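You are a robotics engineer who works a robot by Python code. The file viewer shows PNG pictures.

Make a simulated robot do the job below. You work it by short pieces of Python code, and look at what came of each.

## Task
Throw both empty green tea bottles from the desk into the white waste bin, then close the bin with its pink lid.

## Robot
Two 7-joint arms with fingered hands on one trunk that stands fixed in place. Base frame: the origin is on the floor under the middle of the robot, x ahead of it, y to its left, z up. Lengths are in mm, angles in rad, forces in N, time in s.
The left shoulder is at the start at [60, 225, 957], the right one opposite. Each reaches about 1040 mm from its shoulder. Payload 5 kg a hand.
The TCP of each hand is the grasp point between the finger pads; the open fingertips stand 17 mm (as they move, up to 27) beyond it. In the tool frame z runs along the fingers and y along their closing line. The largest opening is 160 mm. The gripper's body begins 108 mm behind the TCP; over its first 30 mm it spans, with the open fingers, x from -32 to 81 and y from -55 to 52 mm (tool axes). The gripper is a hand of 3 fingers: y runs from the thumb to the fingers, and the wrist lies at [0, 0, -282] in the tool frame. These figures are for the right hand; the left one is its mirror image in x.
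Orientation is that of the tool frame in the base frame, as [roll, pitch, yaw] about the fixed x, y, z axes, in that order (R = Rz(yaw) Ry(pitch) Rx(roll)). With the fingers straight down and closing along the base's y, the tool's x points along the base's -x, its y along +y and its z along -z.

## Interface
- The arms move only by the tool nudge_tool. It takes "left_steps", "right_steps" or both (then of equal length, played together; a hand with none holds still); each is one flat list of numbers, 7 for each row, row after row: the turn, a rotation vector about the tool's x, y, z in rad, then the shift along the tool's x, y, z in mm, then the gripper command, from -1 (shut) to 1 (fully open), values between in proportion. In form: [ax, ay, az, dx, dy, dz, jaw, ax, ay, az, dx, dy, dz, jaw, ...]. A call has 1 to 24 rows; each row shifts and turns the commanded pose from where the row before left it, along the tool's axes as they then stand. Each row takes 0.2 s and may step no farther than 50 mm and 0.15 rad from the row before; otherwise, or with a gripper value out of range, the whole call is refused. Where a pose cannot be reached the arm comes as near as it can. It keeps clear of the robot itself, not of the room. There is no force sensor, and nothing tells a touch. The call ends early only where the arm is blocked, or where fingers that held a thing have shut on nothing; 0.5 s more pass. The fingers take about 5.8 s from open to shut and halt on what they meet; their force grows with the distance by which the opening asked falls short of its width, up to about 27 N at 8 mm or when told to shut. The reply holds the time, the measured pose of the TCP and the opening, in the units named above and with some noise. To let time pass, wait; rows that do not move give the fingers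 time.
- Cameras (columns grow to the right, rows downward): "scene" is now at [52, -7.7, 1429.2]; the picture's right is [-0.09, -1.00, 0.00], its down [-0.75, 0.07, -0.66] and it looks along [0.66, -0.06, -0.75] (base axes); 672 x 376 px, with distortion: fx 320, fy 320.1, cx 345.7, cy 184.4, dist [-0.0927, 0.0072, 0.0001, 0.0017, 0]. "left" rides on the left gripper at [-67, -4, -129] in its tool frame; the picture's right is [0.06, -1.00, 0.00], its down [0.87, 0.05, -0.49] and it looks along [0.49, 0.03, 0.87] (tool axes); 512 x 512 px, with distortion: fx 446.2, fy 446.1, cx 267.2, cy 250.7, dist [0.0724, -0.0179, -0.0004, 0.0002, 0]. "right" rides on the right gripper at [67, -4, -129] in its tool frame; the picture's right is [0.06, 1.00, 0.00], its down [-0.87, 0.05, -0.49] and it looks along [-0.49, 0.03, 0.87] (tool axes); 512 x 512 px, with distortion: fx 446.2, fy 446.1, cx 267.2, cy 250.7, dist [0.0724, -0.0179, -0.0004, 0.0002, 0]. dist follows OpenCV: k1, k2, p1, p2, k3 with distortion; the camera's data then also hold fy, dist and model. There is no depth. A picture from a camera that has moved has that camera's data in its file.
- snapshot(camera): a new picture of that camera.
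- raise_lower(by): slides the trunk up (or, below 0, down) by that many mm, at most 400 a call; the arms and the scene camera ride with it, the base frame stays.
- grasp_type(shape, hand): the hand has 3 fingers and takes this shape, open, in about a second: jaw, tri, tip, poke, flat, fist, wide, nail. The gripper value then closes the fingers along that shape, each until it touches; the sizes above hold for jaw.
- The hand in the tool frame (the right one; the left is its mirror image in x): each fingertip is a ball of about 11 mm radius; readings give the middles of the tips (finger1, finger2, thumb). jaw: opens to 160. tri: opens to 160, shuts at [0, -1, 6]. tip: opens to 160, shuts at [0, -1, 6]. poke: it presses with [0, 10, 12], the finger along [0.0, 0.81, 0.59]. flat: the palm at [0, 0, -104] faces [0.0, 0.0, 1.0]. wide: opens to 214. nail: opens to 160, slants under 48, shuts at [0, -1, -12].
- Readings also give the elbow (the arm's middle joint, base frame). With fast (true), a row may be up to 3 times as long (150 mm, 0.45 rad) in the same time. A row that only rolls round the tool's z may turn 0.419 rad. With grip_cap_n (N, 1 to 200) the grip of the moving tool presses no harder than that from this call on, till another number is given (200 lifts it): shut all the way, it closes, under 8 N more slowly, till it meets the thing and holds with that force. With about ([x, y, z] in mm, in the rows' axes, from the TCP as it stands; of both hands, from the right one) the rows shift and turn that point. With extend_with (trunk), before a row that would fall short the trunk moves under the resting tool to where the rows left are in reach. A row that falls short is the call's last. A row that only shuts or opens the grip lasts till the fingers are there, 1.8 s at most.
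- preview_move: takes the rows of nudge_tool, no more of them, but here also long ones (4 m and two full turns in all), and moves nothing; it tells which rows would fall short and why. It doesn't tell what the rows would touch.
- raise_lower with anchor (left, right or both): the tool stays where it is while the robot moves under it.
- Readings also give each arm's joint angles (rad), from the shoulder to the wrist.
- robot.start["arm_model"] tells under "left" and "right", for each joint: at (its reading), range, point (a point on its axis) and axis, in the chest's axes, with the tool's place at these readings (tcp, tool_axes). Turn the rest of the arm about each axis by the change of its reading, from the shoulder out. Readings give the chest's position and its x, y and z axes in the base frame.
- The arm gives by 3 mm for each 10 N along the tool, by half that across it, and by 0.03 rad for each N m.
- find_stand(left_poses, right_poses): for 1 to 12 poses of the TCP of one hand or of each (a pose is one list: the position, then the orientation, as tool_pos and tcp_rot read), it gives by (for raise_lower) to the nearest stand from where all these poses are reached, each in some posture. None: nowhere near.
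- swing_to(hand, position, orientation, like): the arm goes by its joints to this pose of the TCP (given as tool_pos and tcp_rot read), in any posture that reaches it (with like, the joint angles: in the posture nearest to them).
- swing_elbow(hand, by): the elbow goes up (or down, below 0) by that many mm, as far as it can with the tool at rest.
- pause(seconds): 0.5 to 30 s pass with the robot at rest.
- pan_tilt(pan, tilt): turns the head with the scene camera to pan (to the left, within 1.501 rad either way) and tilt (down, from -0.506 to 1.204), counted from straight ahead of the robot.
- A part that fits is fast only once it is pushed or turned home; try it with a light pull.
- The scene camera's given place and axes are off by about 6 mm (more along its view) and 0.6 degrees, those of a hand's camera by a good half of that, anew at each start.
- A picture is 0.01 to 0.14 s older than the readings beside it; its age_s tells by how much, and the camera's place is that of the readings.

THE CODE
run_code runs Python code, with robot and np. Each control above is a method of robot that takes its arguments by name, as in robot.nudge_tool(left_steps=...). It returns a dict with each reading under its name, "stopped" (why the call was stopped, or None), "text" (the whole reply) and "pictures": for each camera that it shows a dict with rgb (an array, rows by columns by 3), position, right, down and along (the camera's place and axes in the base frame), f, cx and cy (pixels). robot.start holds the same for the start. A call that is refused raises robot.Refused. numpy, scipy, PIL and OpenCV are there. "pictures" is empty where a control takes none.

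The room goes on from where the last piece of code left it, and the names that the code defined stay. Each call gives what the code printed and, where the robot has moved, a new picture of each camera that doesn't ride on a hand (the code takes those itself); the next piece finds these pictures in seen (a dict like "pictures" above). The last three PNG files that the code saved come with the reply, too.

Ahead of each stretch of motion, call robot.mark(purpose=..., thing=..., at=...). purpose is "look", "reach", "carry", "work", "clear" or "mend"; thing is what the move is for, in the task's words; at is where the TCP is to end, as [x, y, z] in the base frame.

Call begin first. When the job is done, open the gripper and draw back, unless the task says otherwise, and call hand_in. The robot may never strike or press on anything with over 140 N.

Request:
begin()

```text
The code runs in /workdir/runs/start0.
time_s: 0.0
left_tool_pos: [588.0, 410.1, 1162.8]
left_tcp_rot: [-3.141, -0.001, -3.141]
left_grip_width: 159.8
left_shape: jaw
left_fingertips: [[-15.3, 91.0, 6.1], [15.4, 90.3, 6.1], [0.0, -92.2, 4.9]]
left_joint angles: [-0.112, 0.504, -0.304, 0.628, -1.264, 2.578, 0.283]
left_elbow: [287.5, 326.3, 1274.6]
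right_tool_pos: [618.2, -173.2, 1169.5]
right_tcp_rot: [3.141, 0.0, -3.141]
right_grip_width: 159.9
right_shape: jaw
right_fingertips: [[15.0, 90.1, 7.0], [-15.2, 89.9, 7.2], [-0.6, -91.8, 4.8]]
right_joint angles: [-0.478, 0.674, -0.33, 0.567, -1.264, 2.656, -2.531]
right_elbow: [313.8, -210.8, 1271.8]
trunk travel left (down, up): [-345.0, 245.0]
chest position: [0.2, -0.3, 956.7]
chest axes: [[1.0, -0.0002, -0.0001], [0.0002, 1.0, -0.0001], [0.0001, 0.0001, 1.0]]
head pan, tilt: [-0.094, 0.848]
at 0 s; pictures: scene
```

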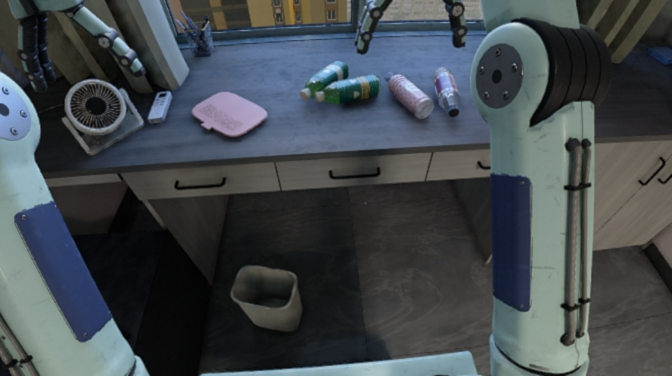

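```python
import cv2, pprint
from PIL import Image
print(robot.start.keys())
pprint.pprint(robot.start['arm_model'])
def save(p,name,scale=1,crop=None):
    im=p['rgb']
    if crop: im=im[crop[1]:crop[3],crop[0]:crop[2]]
    im=cv2.resize(im,None,fx=scale,fy=scale,interpolation=cv2.INTER_CUBIC)
    Image.fromarray(im).save(name)
S0=robot.snapshot(camera='scene')['pictures']['scene']
L0=robot.snapshot(camera='left')['pictures']['left']
R0=robot.snapshot(camera='right')['pictures']['right']
for p in (S0,L0,R0): print({k:v for k,v in p.items() if k!='rgb'})
save(S0,'s.png',2.5);save(L0,'l.png',2);save(R0,'r.png',2)
```

```text
dict_keys(['stopped', 'text', 'time_s', 'left_tool_pos', 'left_tcp_rot', 'left_grip_width', 'left_shape', 'left_fingertips', 'left_joint angles', 'left_elbow', 'right_tool_pos', 'right_tcp_rot', 'right_grip_width', 'right_shape', 'right_fingertips', 'right_joint angles', 'right_elbow', 'trunk travel left (down, up)', 'chest position', 'chest axes', 'head pan, tilt', 'pictures', 'arm_model'])
{'left': {'at': [-0.111,
                 0.50423,
                 -0.30334,
                 0.62884,
                 -1.26379,
                 2.57768,
                 0.28187],
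          'axis': [[-0.0001, 0.3428, 0.9394],
                   [0.1109, 0.9336, -0.3407],
                   [-0.4801, -0.2499, -0.8409],
                   [-0.1542, 0.9677, -0.1995],
                   [-0.8962, -0.222, -0.3841],
                   [-0.8319, 0.241, 0.4998],
                   [-0.0005, -0.0002, 1.0]],
          'point': [[59.9, 166.2, -160.3],
                    [59.9, 224.8, 0.1],
                    [117.8, 254.9, 101.4],
                    [286.4, 326.4, 318.3],
                    [371.5, 356.2, 396.8],
                    [586.9, 409.5, 489.0],
                    [586.9, 409.5, 419.0]],
          'range': [[-2.25147, 2.25147],
                    [-1.46608, 2.05949],
                    [-2.56563, 2.56563],
                    [0.03491, 2.56563],
                    [-2.86234, 2.86234],
                    [-2.86234, 2.86234],
                    [-3.00197, 3.00197]],
          'slides': [False, False, False, False, False, False, False],
          'tcp': [587.0, 409.6, 207.3],
          'tool_axes': [[-1.0, 0.0002, -0.0005],
                        [0.0002, 1.0, 0.0002],
                        [0.0005, 0.0002, -1.0]]},
 'right': {'at': [-0.47857,
                  0.67405,
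                  -0.33057,
                  0.56706,
                  -1.26309,
                  2.65674,
                  -2.53108],
           'axis': [[0.0001, 0.343, -0.9394],
                    [-0.4605, 0.8338, 0.3044],
                    [0.554, 0.002, 0.8325],
                    [-0.2104, 0.9679, 0.1377],
                    [0.9, 0.1368, 0.414],
                    [0.7101, 0.4964, -0.4994],
                    [0.0007, 0.0005, -1.0]],
           'point': [[59.9, -166.3, -160.4],
                     [59.9, -224.9, 0.1],
                     [126.7, -224.6, 100.4],
                     [313.8, -214.3, 313.6],
                     [400.7, -207.0, 395.4],
                     [616.9, -174.2, 494.9],
                     [616.9, -174.1, 424.9]],
           'range': [[-2.25147, 2.25147],
                     [-1.46608, 2.05949],
                     [-2.56563, 2.56563],
                     [0.03491, 2.56563],
                     [-2.86234, 2.86234],
                     [-2.86234, 2.86234],
                     [-3.00197, 3.00197]],
           'slides': [False, False, False, False, False, False, False],
           'tcp': [617.1, -174.0, 213.1],
           'tool_axes': [[-1.0, 0.0003, -0.0007],
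                         [0.0004, 1.0, 0.0005],
                         [0.0007, 0.0005, -1.0]]}}
{'position': array([  52. ,   -7.7, 1429.2]), 'right': array([-9.480e-02, -9.955e-01,  1.000e-04]), 'down': array([-0.7465,  0.071 , -0.6616]), 'along': array([ 0.6586, -0.0628, -0.7499]), 'f': 320.0, 'cx': 345.7, 'cy': 184.4, 'fy': 320.1, 'dist': array([-0.0927,  0.0072,  0.0001,  0.0017,  0.    ]), 'model': 'radial', 'age_s': 0.024}
{'position': array([ 653.4,  406.5, 1291.8]), 'right': array([-6.430e-02, -9.979e-01, -1.000e-04]), 'down': array([-0.8686,  0.056 ,  0.4923]), 'along': array([-0.4913,  0.0317, -0.8705]), 'f': 446.2, 'cx': 267.2, 'cy': 250.7, 'fy': 446.1, 'dist': array([ 0.0724, -0.0179, -0.0004,  0.0002,  0.    ]), 'model': 'radial', 'age_s': 0.044}
{'position': array([ 551.7, -179.5, 1298.1]), 'right': array([-6.190e-02,  9.981e-01,  9.000e-04]), 'down': array([0.8694, 0.0535, 0.4913]), 'along': array([ 0.4902,  0.0313, -0.8711]), 'f': 446.2, 'cx': 267.2, 'cy': 250.7, 'fy': 446.1, 'dist': array([ 0.0724, -0.0179, -0.0004,  0.0002,  0.    ]), 'model': 'radial', 'age_s': 0.044}
at 0 s; pictures: s.png, l.png, r.png
```

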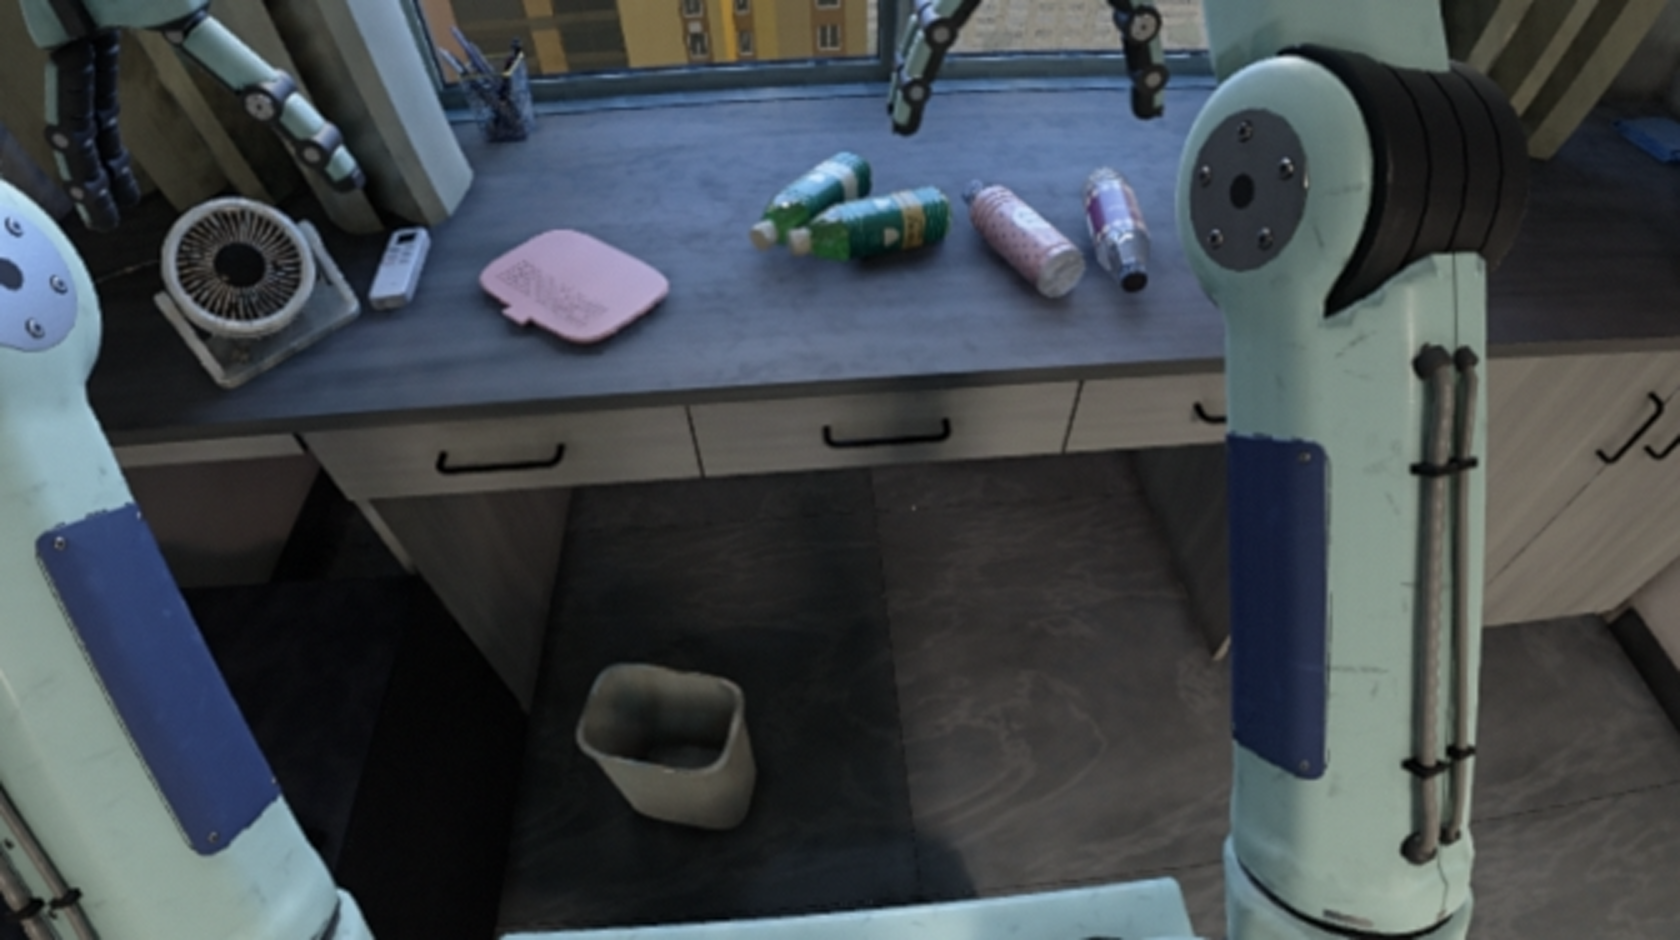

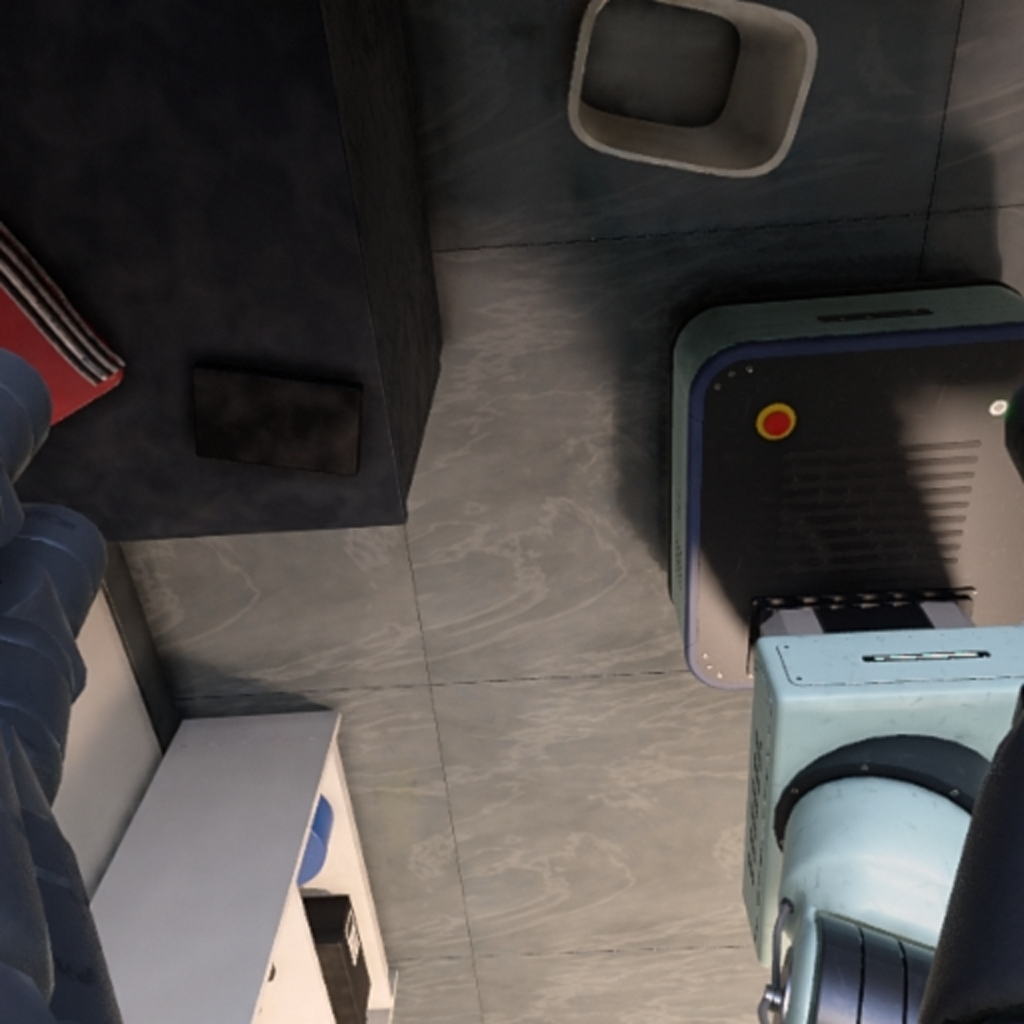

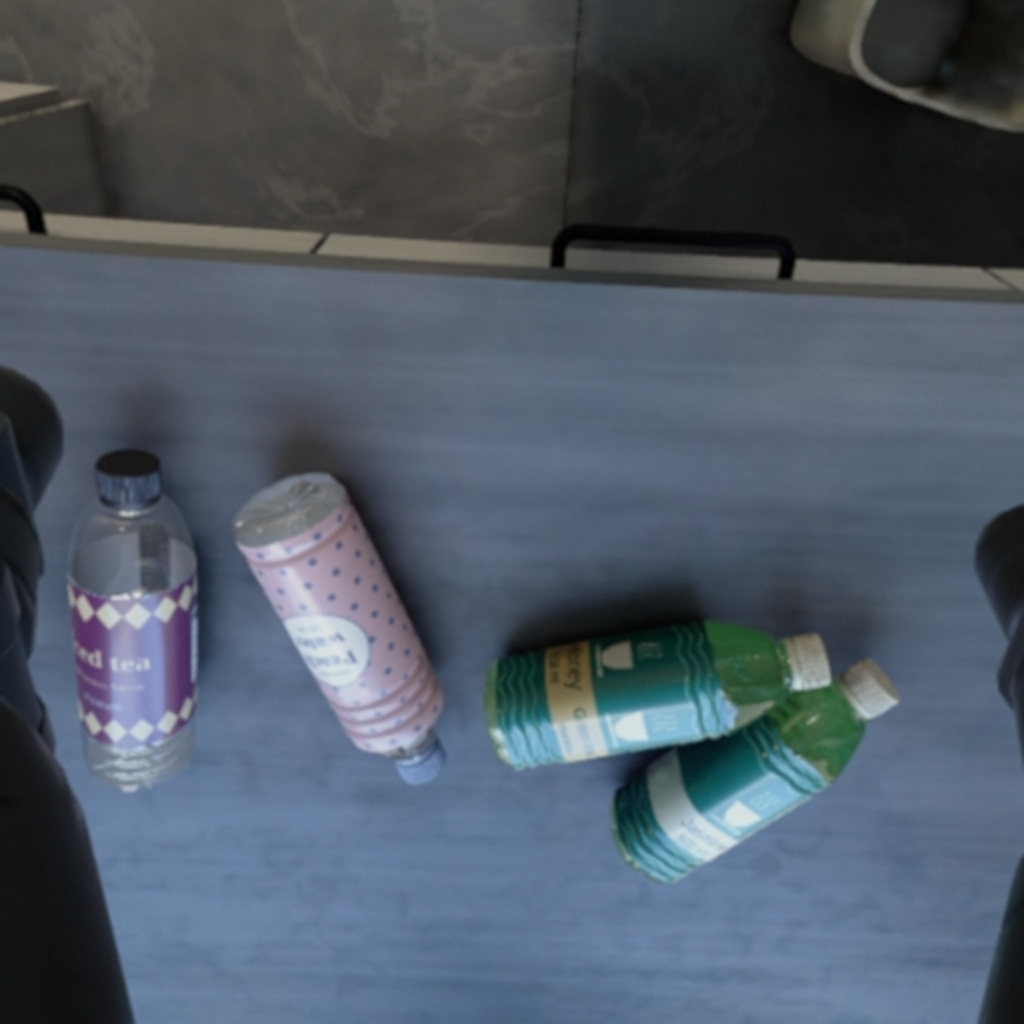

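```python
from scipy.spatial.transform import Rotation as Rot
from scipy.optimize import least_squares
np.set_printoptions(precision=3,suppress=True)
def Kmat(p): return np.array([[p['f'],0,p['cx']],[0,p['fy'],p['cy']],[0,0,1.]])
def Rc(p): return np.array([p['right'],p['down'],p['along']])
def ray(p,uv):
    n=cv2.undistortPoints(np.array([[uv]],float),Kmat(p),np.array(p['dist'],float))[0,0]
    d=Rc(p).T@np.array([n[0],n[1],1.]); return d/np.linalg.norm(d)
def proj(p,X):
    X=np.atleast_2d(np.array(X,float)); c=(X-p['position'])@Rc(p).T
    uv,_=cv2.projectPoints(c.reshape(-1,1,3),np.zeros(3),np.zeros(3),Kmat(p),np.array(p['dist'],float))
    return uv.reshape(-1,2)
def onz(p,uv,z):
    d=ray(p,uv); return p['position']+d*(z-p['position'][2])/d[2]
def tri(*obs):
    A=np.zeros((3,3));b=np.zeros(3)
    for p,uv in obs:
        d=ray(p,uv);M=np.eye(3)-np.outer(d,d);A+=M;b+=M@p['position']
    X=np.linalg.solve(A,b)
    return X,[np.round(proj(p,X)[0]-uv,1) for p,uv in obs]
def avg(cam,n=6):
    ps=[robot.snapshot(camera=cam)['pictures'][cam] for i in range(n)]
    p=dict(ps[0]); p['rgb']=np.mean([q['rgb'].astype(float) for q in ps],0).round().astype(np.uint8)
    for k in('position','right','down','along'): p[k]=np.mean([q[k] for q in ps],0)
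    return p
def zoom(p,name,crop,scale,gamma=1,pts=None,lines=None,grid=True):
    im=p['rgb'][crop[1]:crop[3],crop[0]:crop[2]]
    im=(255*(im/255.)**gamma).astype(np.uint8)
    im=cv2.resize(im,None,fx=scale,fy=scale,interpolation=cv2.INTER_CUBIC)
    f=lambda u,v:(int(round((u-crop[0]+.5)*scale)),int(round((v-crop[1]+.5)*scale)))
    if grid:
        st=10 if scale>=6 else (20 if scale>=3 else 50)
        for u in range((crop[0]//st+1)*st,crop[2],st):
            x=f(u,0)[0]; cv2.line(im,(x,0),(x,8),(255,255,0),1); cv2.putText(im,str(u),(x-12,22),0,0.4,(255,255,0),1)
            for v in range((crop[1]//st+1)*st,crop[3],st): cv2.circle(im,f(u,v),1,(255,255,0),-1)
        for v in range((crop[1]//st+1)*st,crop[3],st):
            y=f(0,v)[1]; cv2.line(im,(0,y),(8,y),(255,255,0),1); cv2.putText(im,str(v),(10,y+4),0,0.4,(255,255,0),1)
    if pts is not None:
        for u,v in proj(p,pts): cv2.circle(im,f(u,v),2,(255,0,0),-1)
    if lines is not None:
        for l in lines:
            q=np.array([f(u,v) for u,v in proj(p,l)],np.int32); cv2.polylines(im,[q],False,(255,0,0),1)
    Image.fromarray(im).save(name)
S0=avg('scene');L0=avg('left');R0=avg('right')
zoom(S0,'a.png',(280,45,480,135),8)
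zoom(S0,'b.png',(180,80,280,150),14)
zoom(S0,'c.png',(215,250,325,345),10,0.6)
```

```text
at 0 s; pictures: a.png, b.png, c.png
```

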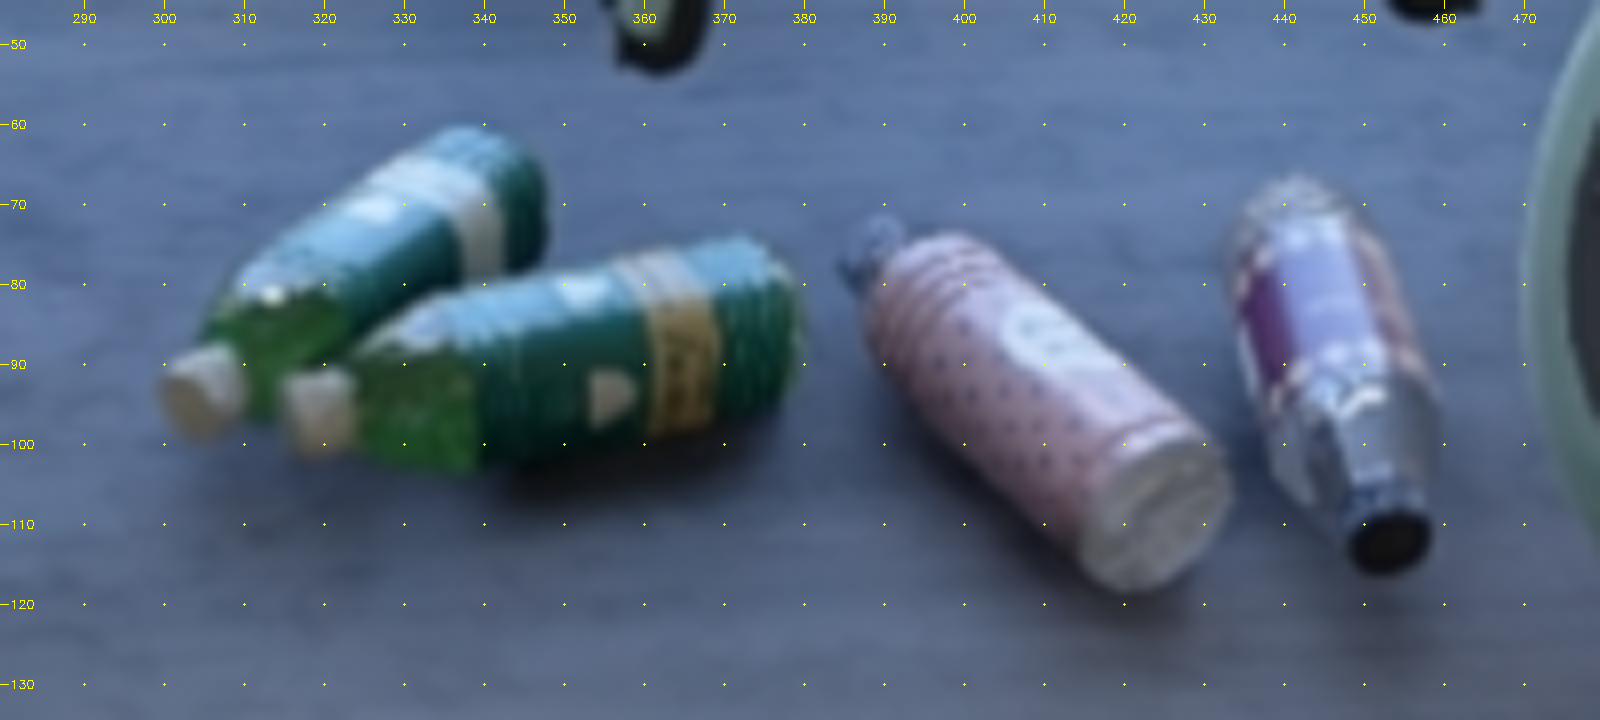

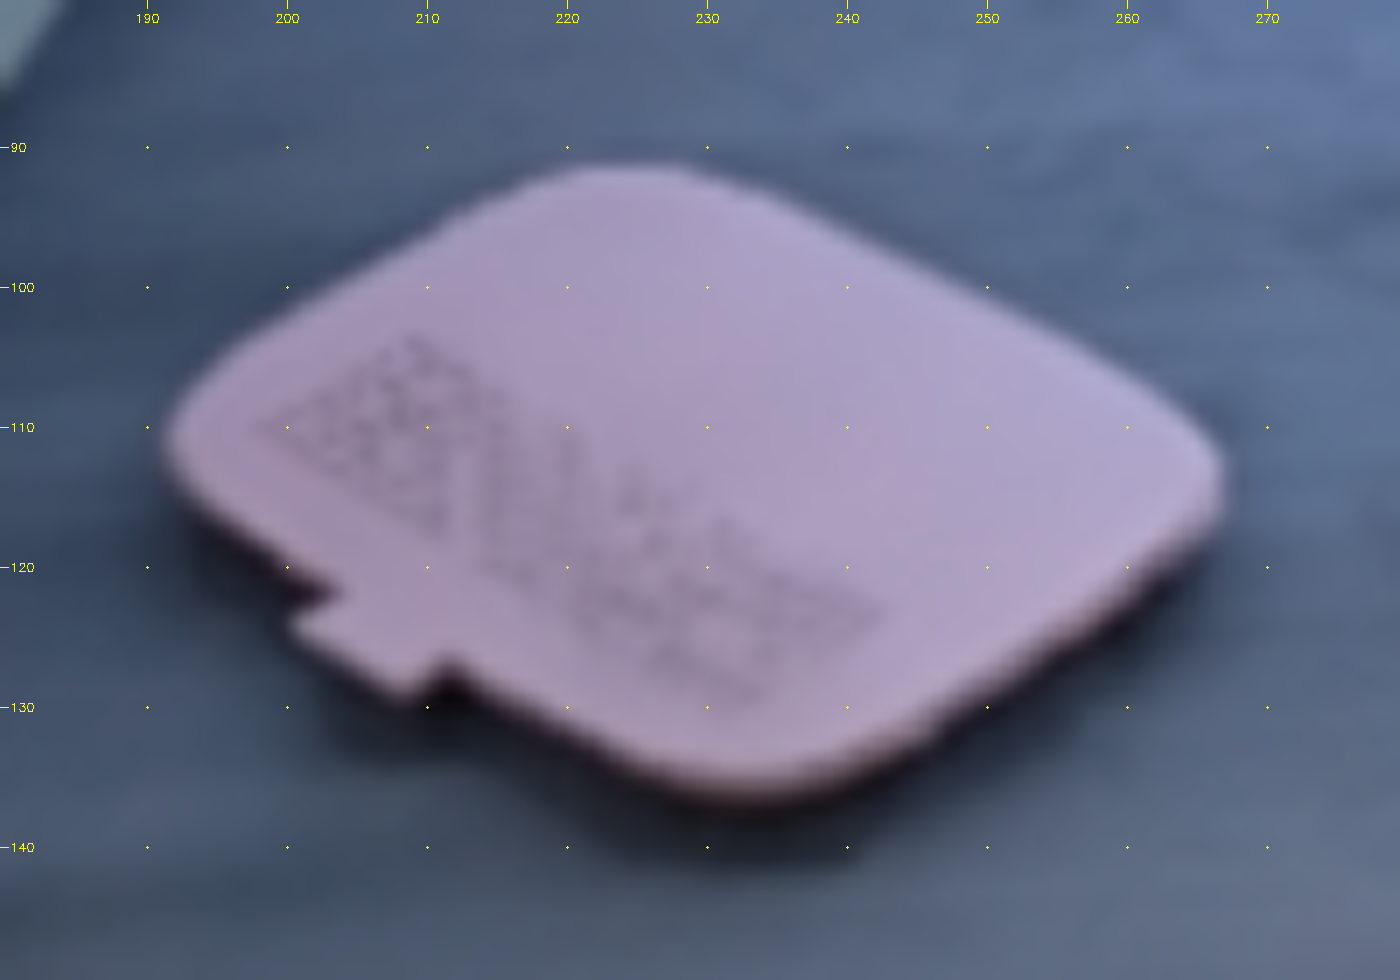

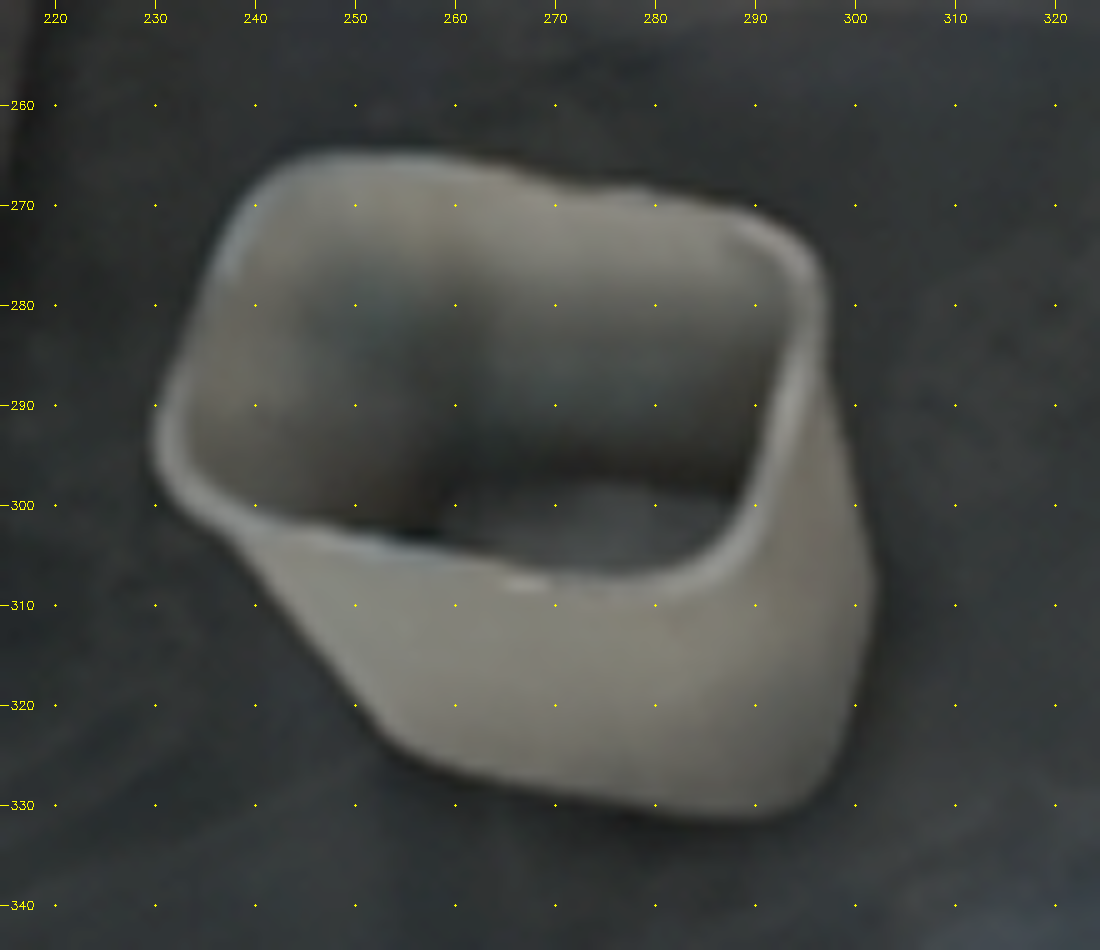

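```python
zoom(R0,'a.png',(230,290,470,450),6)
zoom(L0,'b.png',(270,0,420,100),9,0.7)
zoom(R0,'c.png',(140,0,512,170),4,0.7)
```

```text
at 0 s; pictures: a.png, b.png, c.png
```

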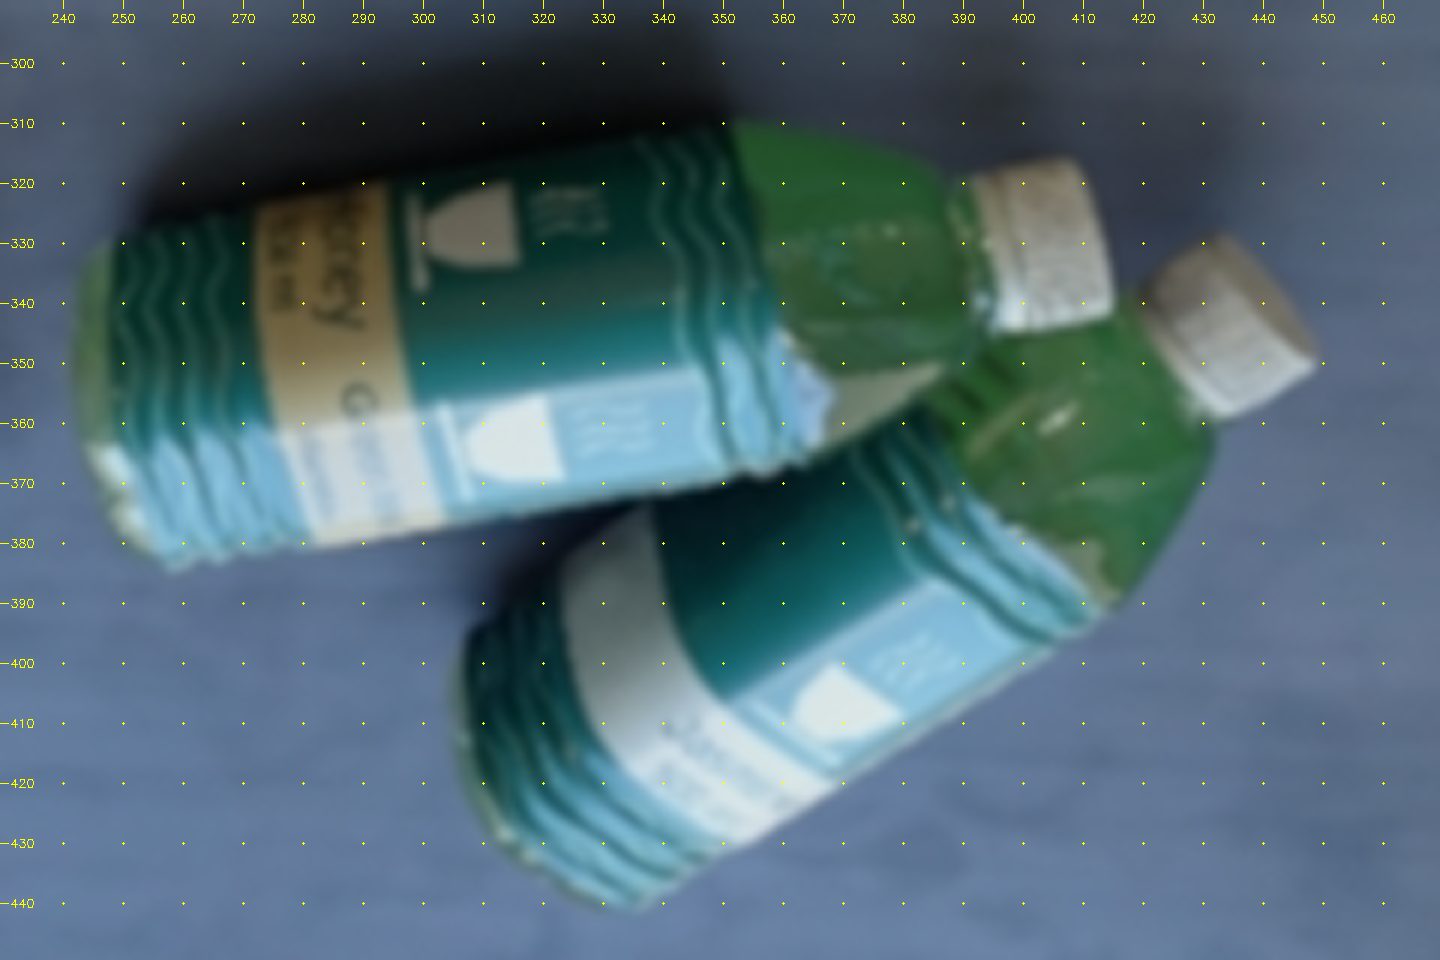

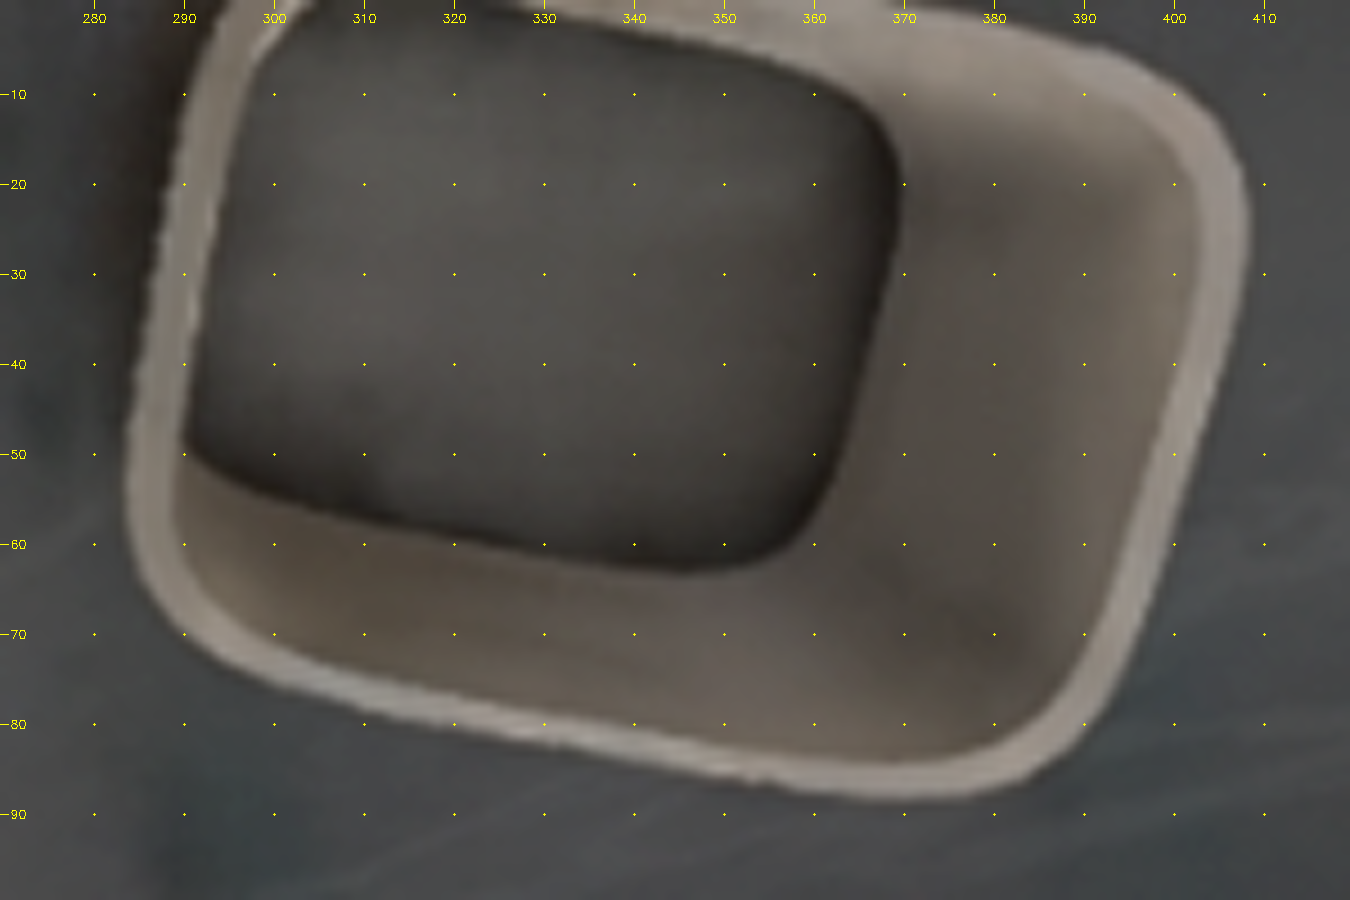

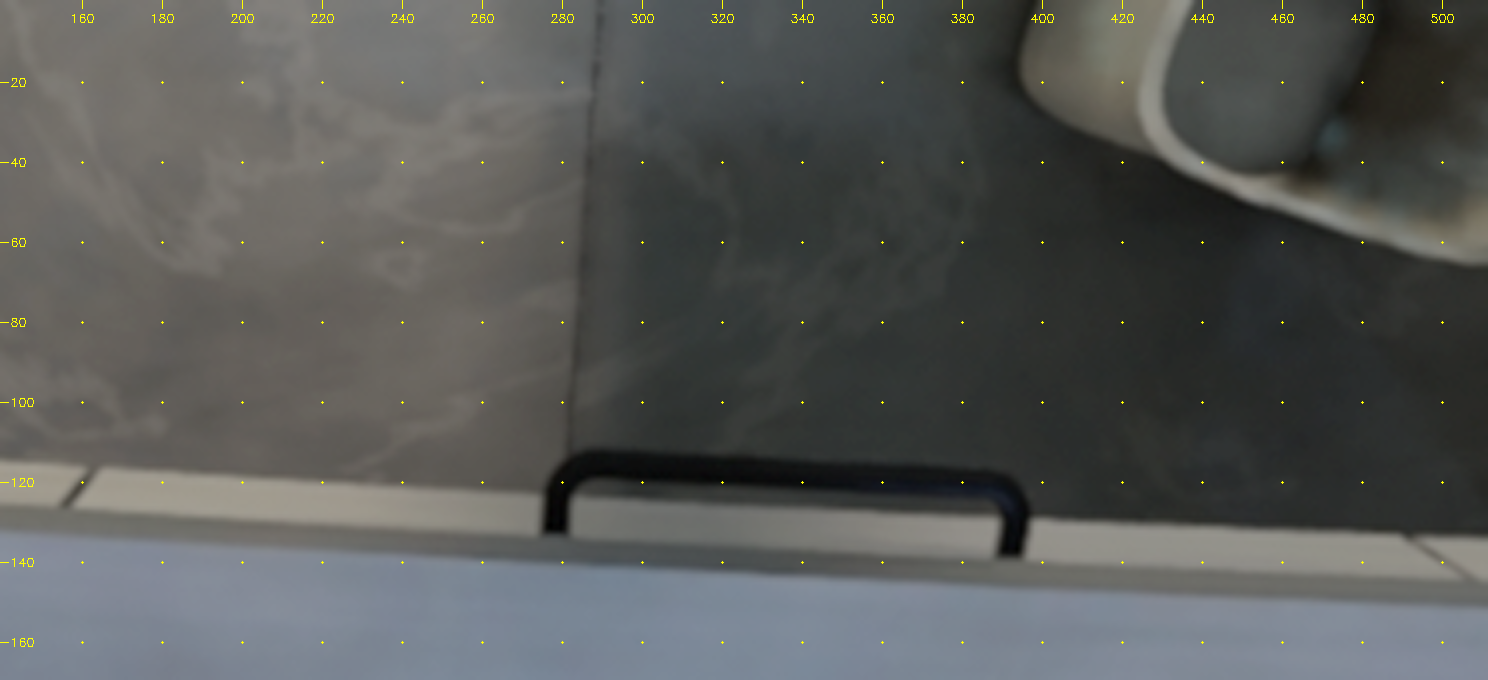

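```python
print('capA',tri((S0,(319.5,96)),(R0,(403.5,330.5))))
print('capB',tri((S0,(305,93.5)),(R0,(434,344))))
print('cupA1',tri((S0,(356,94)),(R0,(309,327.5))))
print('cupA2',tri((S0,(352.5,80.5)),(R0,(316,363))))
print('cupB',tri((S0,(326,70.7)),(R0,(370,407))))
print('blackcap',tri((S0,(453,112)),(R0,(64,232))))
for z in (720,740,750,760,780):
    print(z,onz(S0,(330,151.8),z),onz(S0,(200,160.5),z),onz(R0,(300,141.5),z),onz(R0,(160,134),z))
def rrect(c,a,b,r,th,n=12):
    pts=[]
    for k,(sx,sy) in enumerate([(1,1),(-1,1),(-1,-1),(1,-1)]):
        for t in np.linspace(k*np.pi/2,(k+1)*np.pi/2,n):
            pts.append([sx*(a/2-r)+r*np.cos(t),sy*(b/2-r)+r*np.sin(t),0])
    pts.append(pts[0])
    return np.array(pts)@Rot.from_euler('z',th).as_matrix().T+np.array(c)
def sdf(P,c,a,b,r,th):
    q=(np.array(P)[:,:2]-np.array(c[:2]))@Rot.from_euler('z',th).as_matrix()[:2,:2]
    d=np.abs(q)-np.array([a/2-r,b/2-r])
    return np.linalg.norm(np.maximum(d,0),axis=1)+np.minimum(d.max(1),0)-r
binS=[(250,264.5),(260,265.3),(280,268.5),(290,270.5),(295,273.5),(297,280),(243,266),(239,270),(235,279),(231,289),(229.7,295),(232,300),(238,303),(250,305),(260,306.7),(275,309),(284,308.7),(289,305),(292,298),(294.5,290)]
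binL=[(294,0.5),(290,11),(287,26),(284.5,42),(283.3,55),(285,64),(290,71),(300,76.3),(320,80.5),(340,84.3),(360,87.8),(372,88.8),(383,87),(391,81),(396,72),(401,56),(406,37),(408.5,24),(406,14),(400,8),(390,4.3),(375,0.8)]
binR=[(429,0),(425,14),(424,26),(427,37),(438,45),(460,52.5),(480,59.5),(500,65)]
def res(x):
    c=x[:3]
    return np.concatenate([sdf([onz(p,u,c[2]) for u in U],c,*x[3:]) for p,U in((S0,binS),(L0,binL),(R0,binR))])
o=least_squares(res,[600,220,250,170,230,40,-0.25]);print(o.x,o.fun)
for u in [(256,326),(275,329.7),(290,331.5),(299,324),(302,309)]: print(onz(S0,u,0))
```

```text
capA (array([866.394,  -7.355, 902.998]), [array([-0.2, -0.2]), array([-0.5, -0.6])])
capB (array([887.785,  34.21 , 899.366]), [array([0.2, 0.2]), array([0.5, 0.5])])
cupA1 (array([ 868.852, -114.164,  902.252]), [array([-0.6, -0.4]), array([-1.5, -1.4])])
cupA2 (array([ 891.58 , -106.295,  933.99 ]), [array([-0.4, -0.4]), array([-1.1, -1.1])])
cupB (array([960.499, -33.461, 930.198]), [array([0.1, 0.2]), array([0.4, 0.4])])
blackcap (array([ 772.529, -378.428,  888.448]), [array([-2.2,  0.3]), array([-6.5, -1. ])])
720 [820.393 -29.638 720.   ] [822.385 393.405 720.   ] [ 711.526 -126.24   720.   ] [ 713.512 -307.02   720.   ]
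740 [798.724 -29.02  740.   ] [800.659 382.094 740.   ] [ 705.997 -128.083  740.   ] [ 707.914 -302.608  740.   ]
750 [787.889 -28.71  750.   ] [789.796 376.438 750.   ] [ 703.232 -129.004  750.   ] [ 705.115 -300.402  750.   ]
760 [777.055 -28.401 760.   ] [778.934 370.782 760.   ] [ 700.468 -129.926  760.   ] [ 702.316 -298.196  760.   ]
780 [755.386 -27.782 780.   ] [757.208 359.471 780.   ] [ 694.938 -131.768  780.   ] [ 696.718 -293.785  780.   ]
[564.143 253.997 305.902 154.074 236.565  43.981  -0.25 ] [ 3.513  6.89   6.904  6.296  7.785  5.191  1.379 -3.595 -5.809 -5.393
 -4.893 -4.642 -3.125 -3.917 -4.348 -5.678 -1.869  0.601  1.769  3.133
  1.297  3.236  3.665  2.768  3.028  4.803  4.818  4.154  4.484  4.223
  3.487  1.052  0.198 -1.291 -3.778 -4.345 -6.357 -6.736 -6.376 -6.366
 -5.011 -4.454  7.519  3.559  0.853  0.117 -1.019 -1.629 -1.797 -4.296]
[523.353 341.637   0.   ]
[501.318 257.503   0.   ]
[488.653 192.295   0.   ]
[517.785 153.101   0.   ]
[583.644 138.968   0.   ]
at 0 s; pictures: none, as the robot has not moved
```

```python
for z in (850,860,870):
    print(z,onz(S0,(330,151.8),z),onz(S0,(200,160.5),z),onz(R0,(300,141.5),z),onz(R0,(160,134),z))
lidS=[(224,91),(230,91.7),(240,96),(250,100.7),(260,106),(265,109.7),(267,113.5),(265,117),(260,120.5),(250,128),(242,133),(233,135),(226,134),(220,131.5),(214,128),(200,119.7),(194,115.5),(191.3,111),(193,107),(200,101.8),(210,96),(218,92.2)]
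for z in (870,880,890):
    P=[onz(S0,u,z) for u in lidS]
    o=least_squares(lambda x:sdf(P,x[:2],*x[2:]),[800,250,160,200,40,-0.7]);print(z,o.x,np.abs(o.fun).max())
    print([onz(S0,u,z) for u in [(200,124),(208,129.5),(211.5,126.7),(204,122)]])
for z in (250,280,306):
  for p,U in((S0,binS),(L0,binL)):
    P=[onz(p,u,z) for u in U]
    o=least_squares(lambda x:sdf(P,x[:2],*x[2:]),[560,250,160,230,40,-0.25]);print(z,o.x,np.abs(o.fun).max())
zoom(S0,'a.png',(0,150,400,376),4,0.5)
zoom(L0,'b.png',(0,0,512,300),3,0.5)
```

```text
850 [679.543 -25.617 850.   ] [681.169 319.881 850.   ] [ 675.586 -138.217  850.   ] [ 677.124 -278.344  850.   ]
860 [668.708 -25.308 860.   ] [670.306 314.225 860.   ] [ 672.821 -139.138  860.   ] [ 674.325 -276.138  860.   ]
870 [657.874 -24.998 870.   ] [659.444 308.569 870.   ] [ 670.056 -140.06   870.   ] [ 671.526 -273.932  870.   ]
870 [866.991 268.269 150.279 230.732  45.339  -0.734] 1.912297894082613
[array([813.938, 341.835, 870.   ]), array([785.31 , 312.651, 870.   ]), array([797.02 , 304.896, 870.   ]), array([822.078, 331.814, 870.   ])]
880 [852.417 263.334 147.592 226.606  44.528  -0.734] 1.8781005820125785
[array([800.312, 335.585, 880.   ]), array([772.197, 306.922, 880.   ]), array([783.697, 299.306, 880.   ]), array([808.307, 325.743, 880.   ])]
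890 [837.843 258.398 144.905 222.48   43.717  -0.734] 1.8439034380363992
[array([786.687, 329.334, 890.   ]), array([759.083, 301.193, 890.   ]), array([770.374, 293.716, 890.   ]), array([794.536, 319.671, 890.   ])]
250 [593.739 261.664 163.427 245.267  44.01   -0.238] 1.5769303942419697
250 [555.381 250.466 160.823 248.049  46.196  -0.237] 1.315044784666668
280 [579.957 254.811 159.27  239.028  42.89   -0.238] 1.5368119487601604
280 [558.204 254.959 156.192 240.907  44.866  -0.237] 1.2771801477508689
306 [568.012 248.872 155.666 233.62   41.92   -0.238] 1.502042575646712
306 [560.65  258.853 152.179 234.716  43.713  -0.237] 1.244356615227403
at 0 s; pictures: a.png, b.png
```

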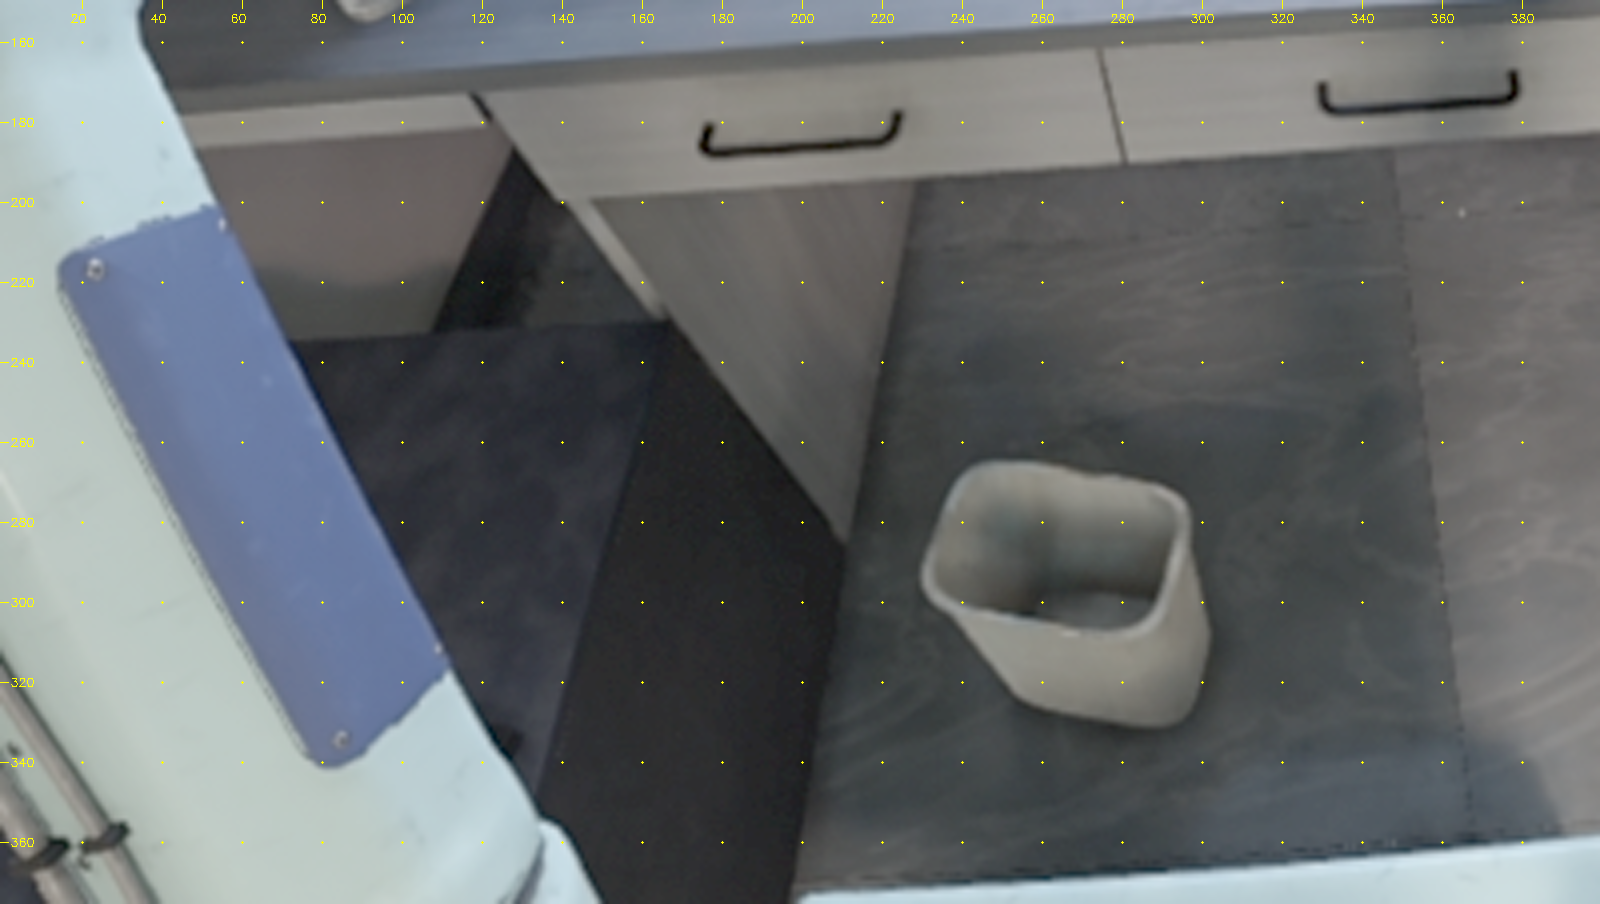

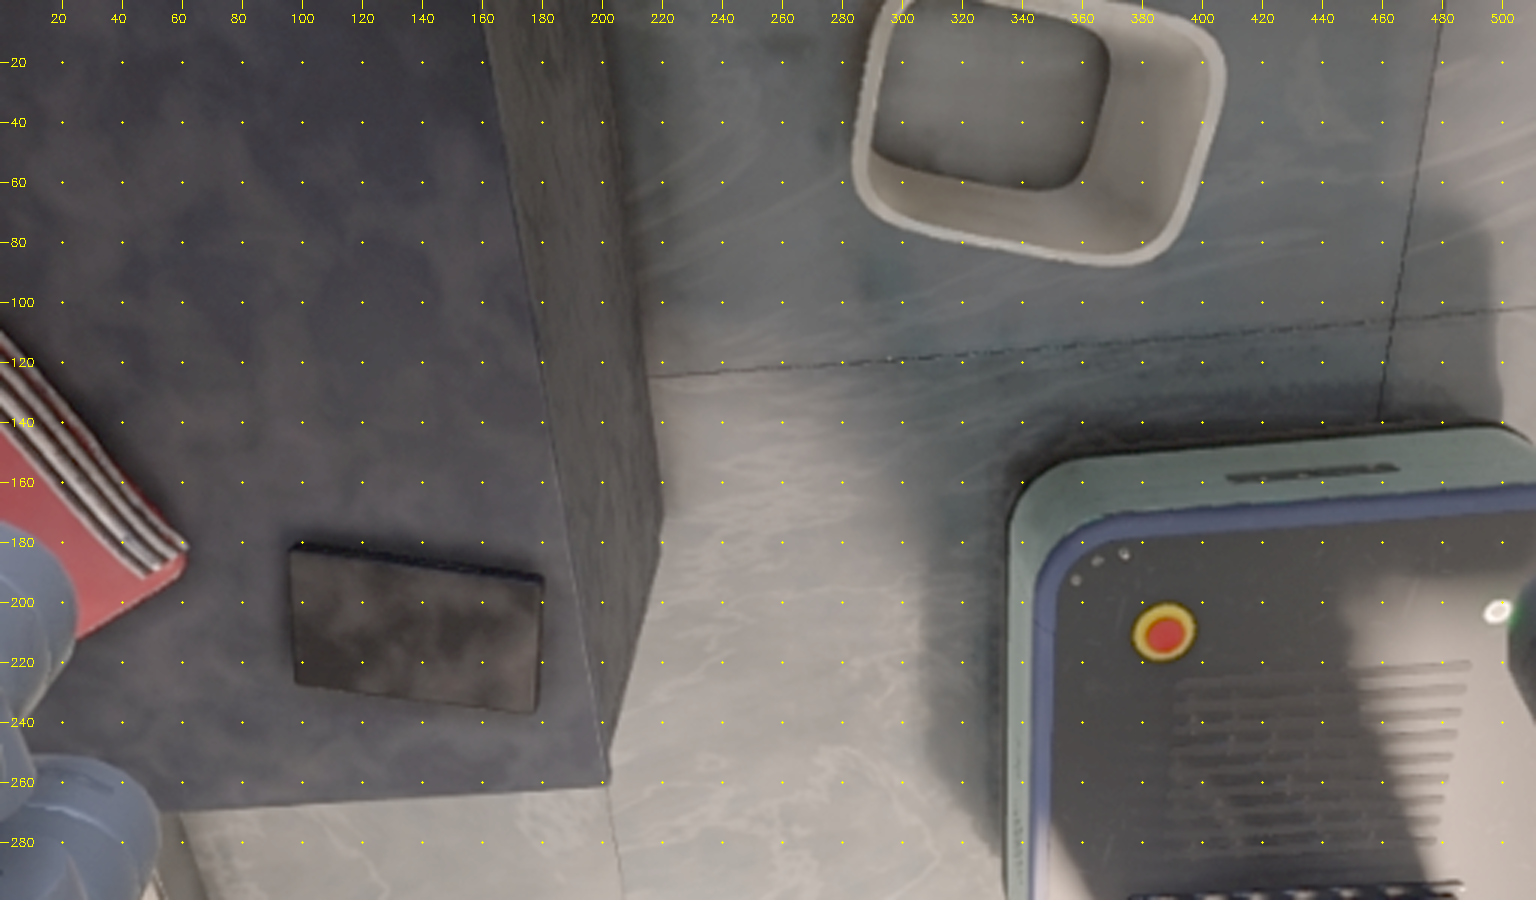

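```python
def linedist(p,u,P0,d):
    r=ray(p,u);n=np.cross(r,d);n/=np.linalg.norm(n);return abs((P0-p['position'])@n)
def fitcyl(obs,cap,x0):
    def res(x):
        P0=x[:3];d=np.array([np.cos(x[3]),np.sin(x[3]),0])
        return np.r_[[linedist(p,u,P0,d)-x[4] for p,U in obs for u in U],np.concatenate([np.cross(P0-p['position'],ray(p,u)) for p,u in cap])]
    o=least_squares(res,x0);return o.x,o.fun
A,f=fitcyl([(R0,[(272,323),(294,319),(330,312.5),(351,309.5),(282,380.5),(304,377),(340,371.5),(260,384)]),(S0,[(340,80),(360,76),(345,102.5),(365,99)])],[(S0,(319.5,96)),(R0,(403.5,330.5))],[866,-7,900,-1.45,33]);print(A,f)
B,f=fitcyl([(R0,[(350,432.5),(370,420),(400,401.5),(323,383),(337,374)]),(S0,[(315,73),(327,65.5),(330,81),(340,79)][:2])],[(S0,(305,93.5)),(R0,(434,344))],[888,34,900,-0.75,33]);print(B,f)
for nm,X,us in(('A',A,[(242,356),(413,329)]),('B',B,[(314,422),(441,339)])):
    for u in us: print(nm,onz(R0,u,X[2]))
print('pink',onz(R0,(210,380),895),onz(R0,(145,255),895),onz(R0,(221,350),895))
AM=robot.start['arm_model']
def fk(h,q,chest=(0,0,956.7),full=False):
    m=AM[h];R=np.eye(3);t=np.zeros(3);pts=[]
    for i in range(7):
        a=np.array(m['axis'][i]);a=a/np.linalg.norm(a);p=np.array(m['point'][i])
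        pts.append(R@p+t+chest)
        Ri=Rot.from_rotvec(a*(q[i]-m['at'][i])).as_matrix()
        t=R@(p-Ri@p)+t;R=R@Ri
    P=R@np.array(m['tcp'])+t+chest;Rt=R@np.array(m['tool_axes']).T
    return (P,Rt,np.array(pts)) if full else (P,Rt)
for q4 in (0.035,0.1,0.2,0.3,0.4,0.5,0.6):
    q=list(AM['left']['at']);q[3]=q4;_,_,pts=fk('left',q,full=True);print(q4,np.linalg.norm(pts[5]-pts[1]))
# handles, cabinet
print('handle',tri((S0,(331,176.5)),(R0,(392,122))),tri((S0,(377.5,174)),(R0,(281,117))))
print('drawer bottom',tri((S0,(281,190)),(R0,(491,133))))
for z in (400,450,500,550): print(z,onz(S0,(150,282),z),onz(L0,(170,60),z),onz(S0,(165,230),z))
print(onz(L0,(210,80),0),onz(S0,(205,325),0),onz(L0,(462,108),0),onz(S0,(364,340),0),onz(R0,(286,40),0),onz(L0,(420,150),60))
```

```text
[872.459  -5.967 897.36   -1.299  33.735] [-1.158 -0.83  -0.292 -0.844  0.013 -0.088 -0.108  0.066 -0.017  0.011
  0.314  2.933 -1.07  -0.813 -1.653  1.397  0.595  1.376]
[886.807  33.964 900.455  -0.728  32.835] [-0.786 -0.97  -1.145  0.167 -0.367  1.726  1.375  0.357 -0.174  0.55
 -0.756  0.454 -0.394]
A [ 921.937 -186.012  897.36 ]
A [868.77    6.067 897.36 ]
B [1024.834  -89.314  900.455]
B [878.337  38.935 900.455]
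pink [ 965.12  -223.917  895.   ] [ 791.447 -291.2    895.   ] [ 916.243 -211.112  895.   ]
0.035 756.2642104486432
0.1 757.9652605756277
0.2 759.0250440649987
0.3 758.1952931819507
0.4 755.4781070006833
0.5 750.8803601383738
0.6 744.4136878838233
handle (array([670.914, -24.823, 762.847]), [array([0., 0.]), array([ 0.1, -0. ])]) (array([ 672.541, -156.925,  759.033]), [array([-0.6, -0.2]), array([-1.4, -0.8])])
drawer bottom (array([694.288, 128.268, 693.397]), [array([0., 0.]), array([ 0., -0.])])
400 [566.175 634.764 400.   ] [560.765 590.406 400.   ] [785.391 636.771 400.   ]
450 [541.196 603.553 450.   ] [565.958 580.095 450.   ] [749.762 605.461 450.   ]
500 [516.217 572.341 500.   ] [571.152 569.784 500.   ] [714.132 574.152 500.   ]
550 [491.237 541.129 550.   ] [576.346 559.473 550.   ] [678.503 542.843 550.   ]
[464.464 574.024   0.   ] [542.109 570.701   0.   ] [ 342.896 -114.241    0.   ] [ 425.43  -120.699    0.   ] [ 650.011 -123.078    0.   ] [252.177   6.272  60.   ]
at 0 s; pictures: none, as the robot has not moved
```

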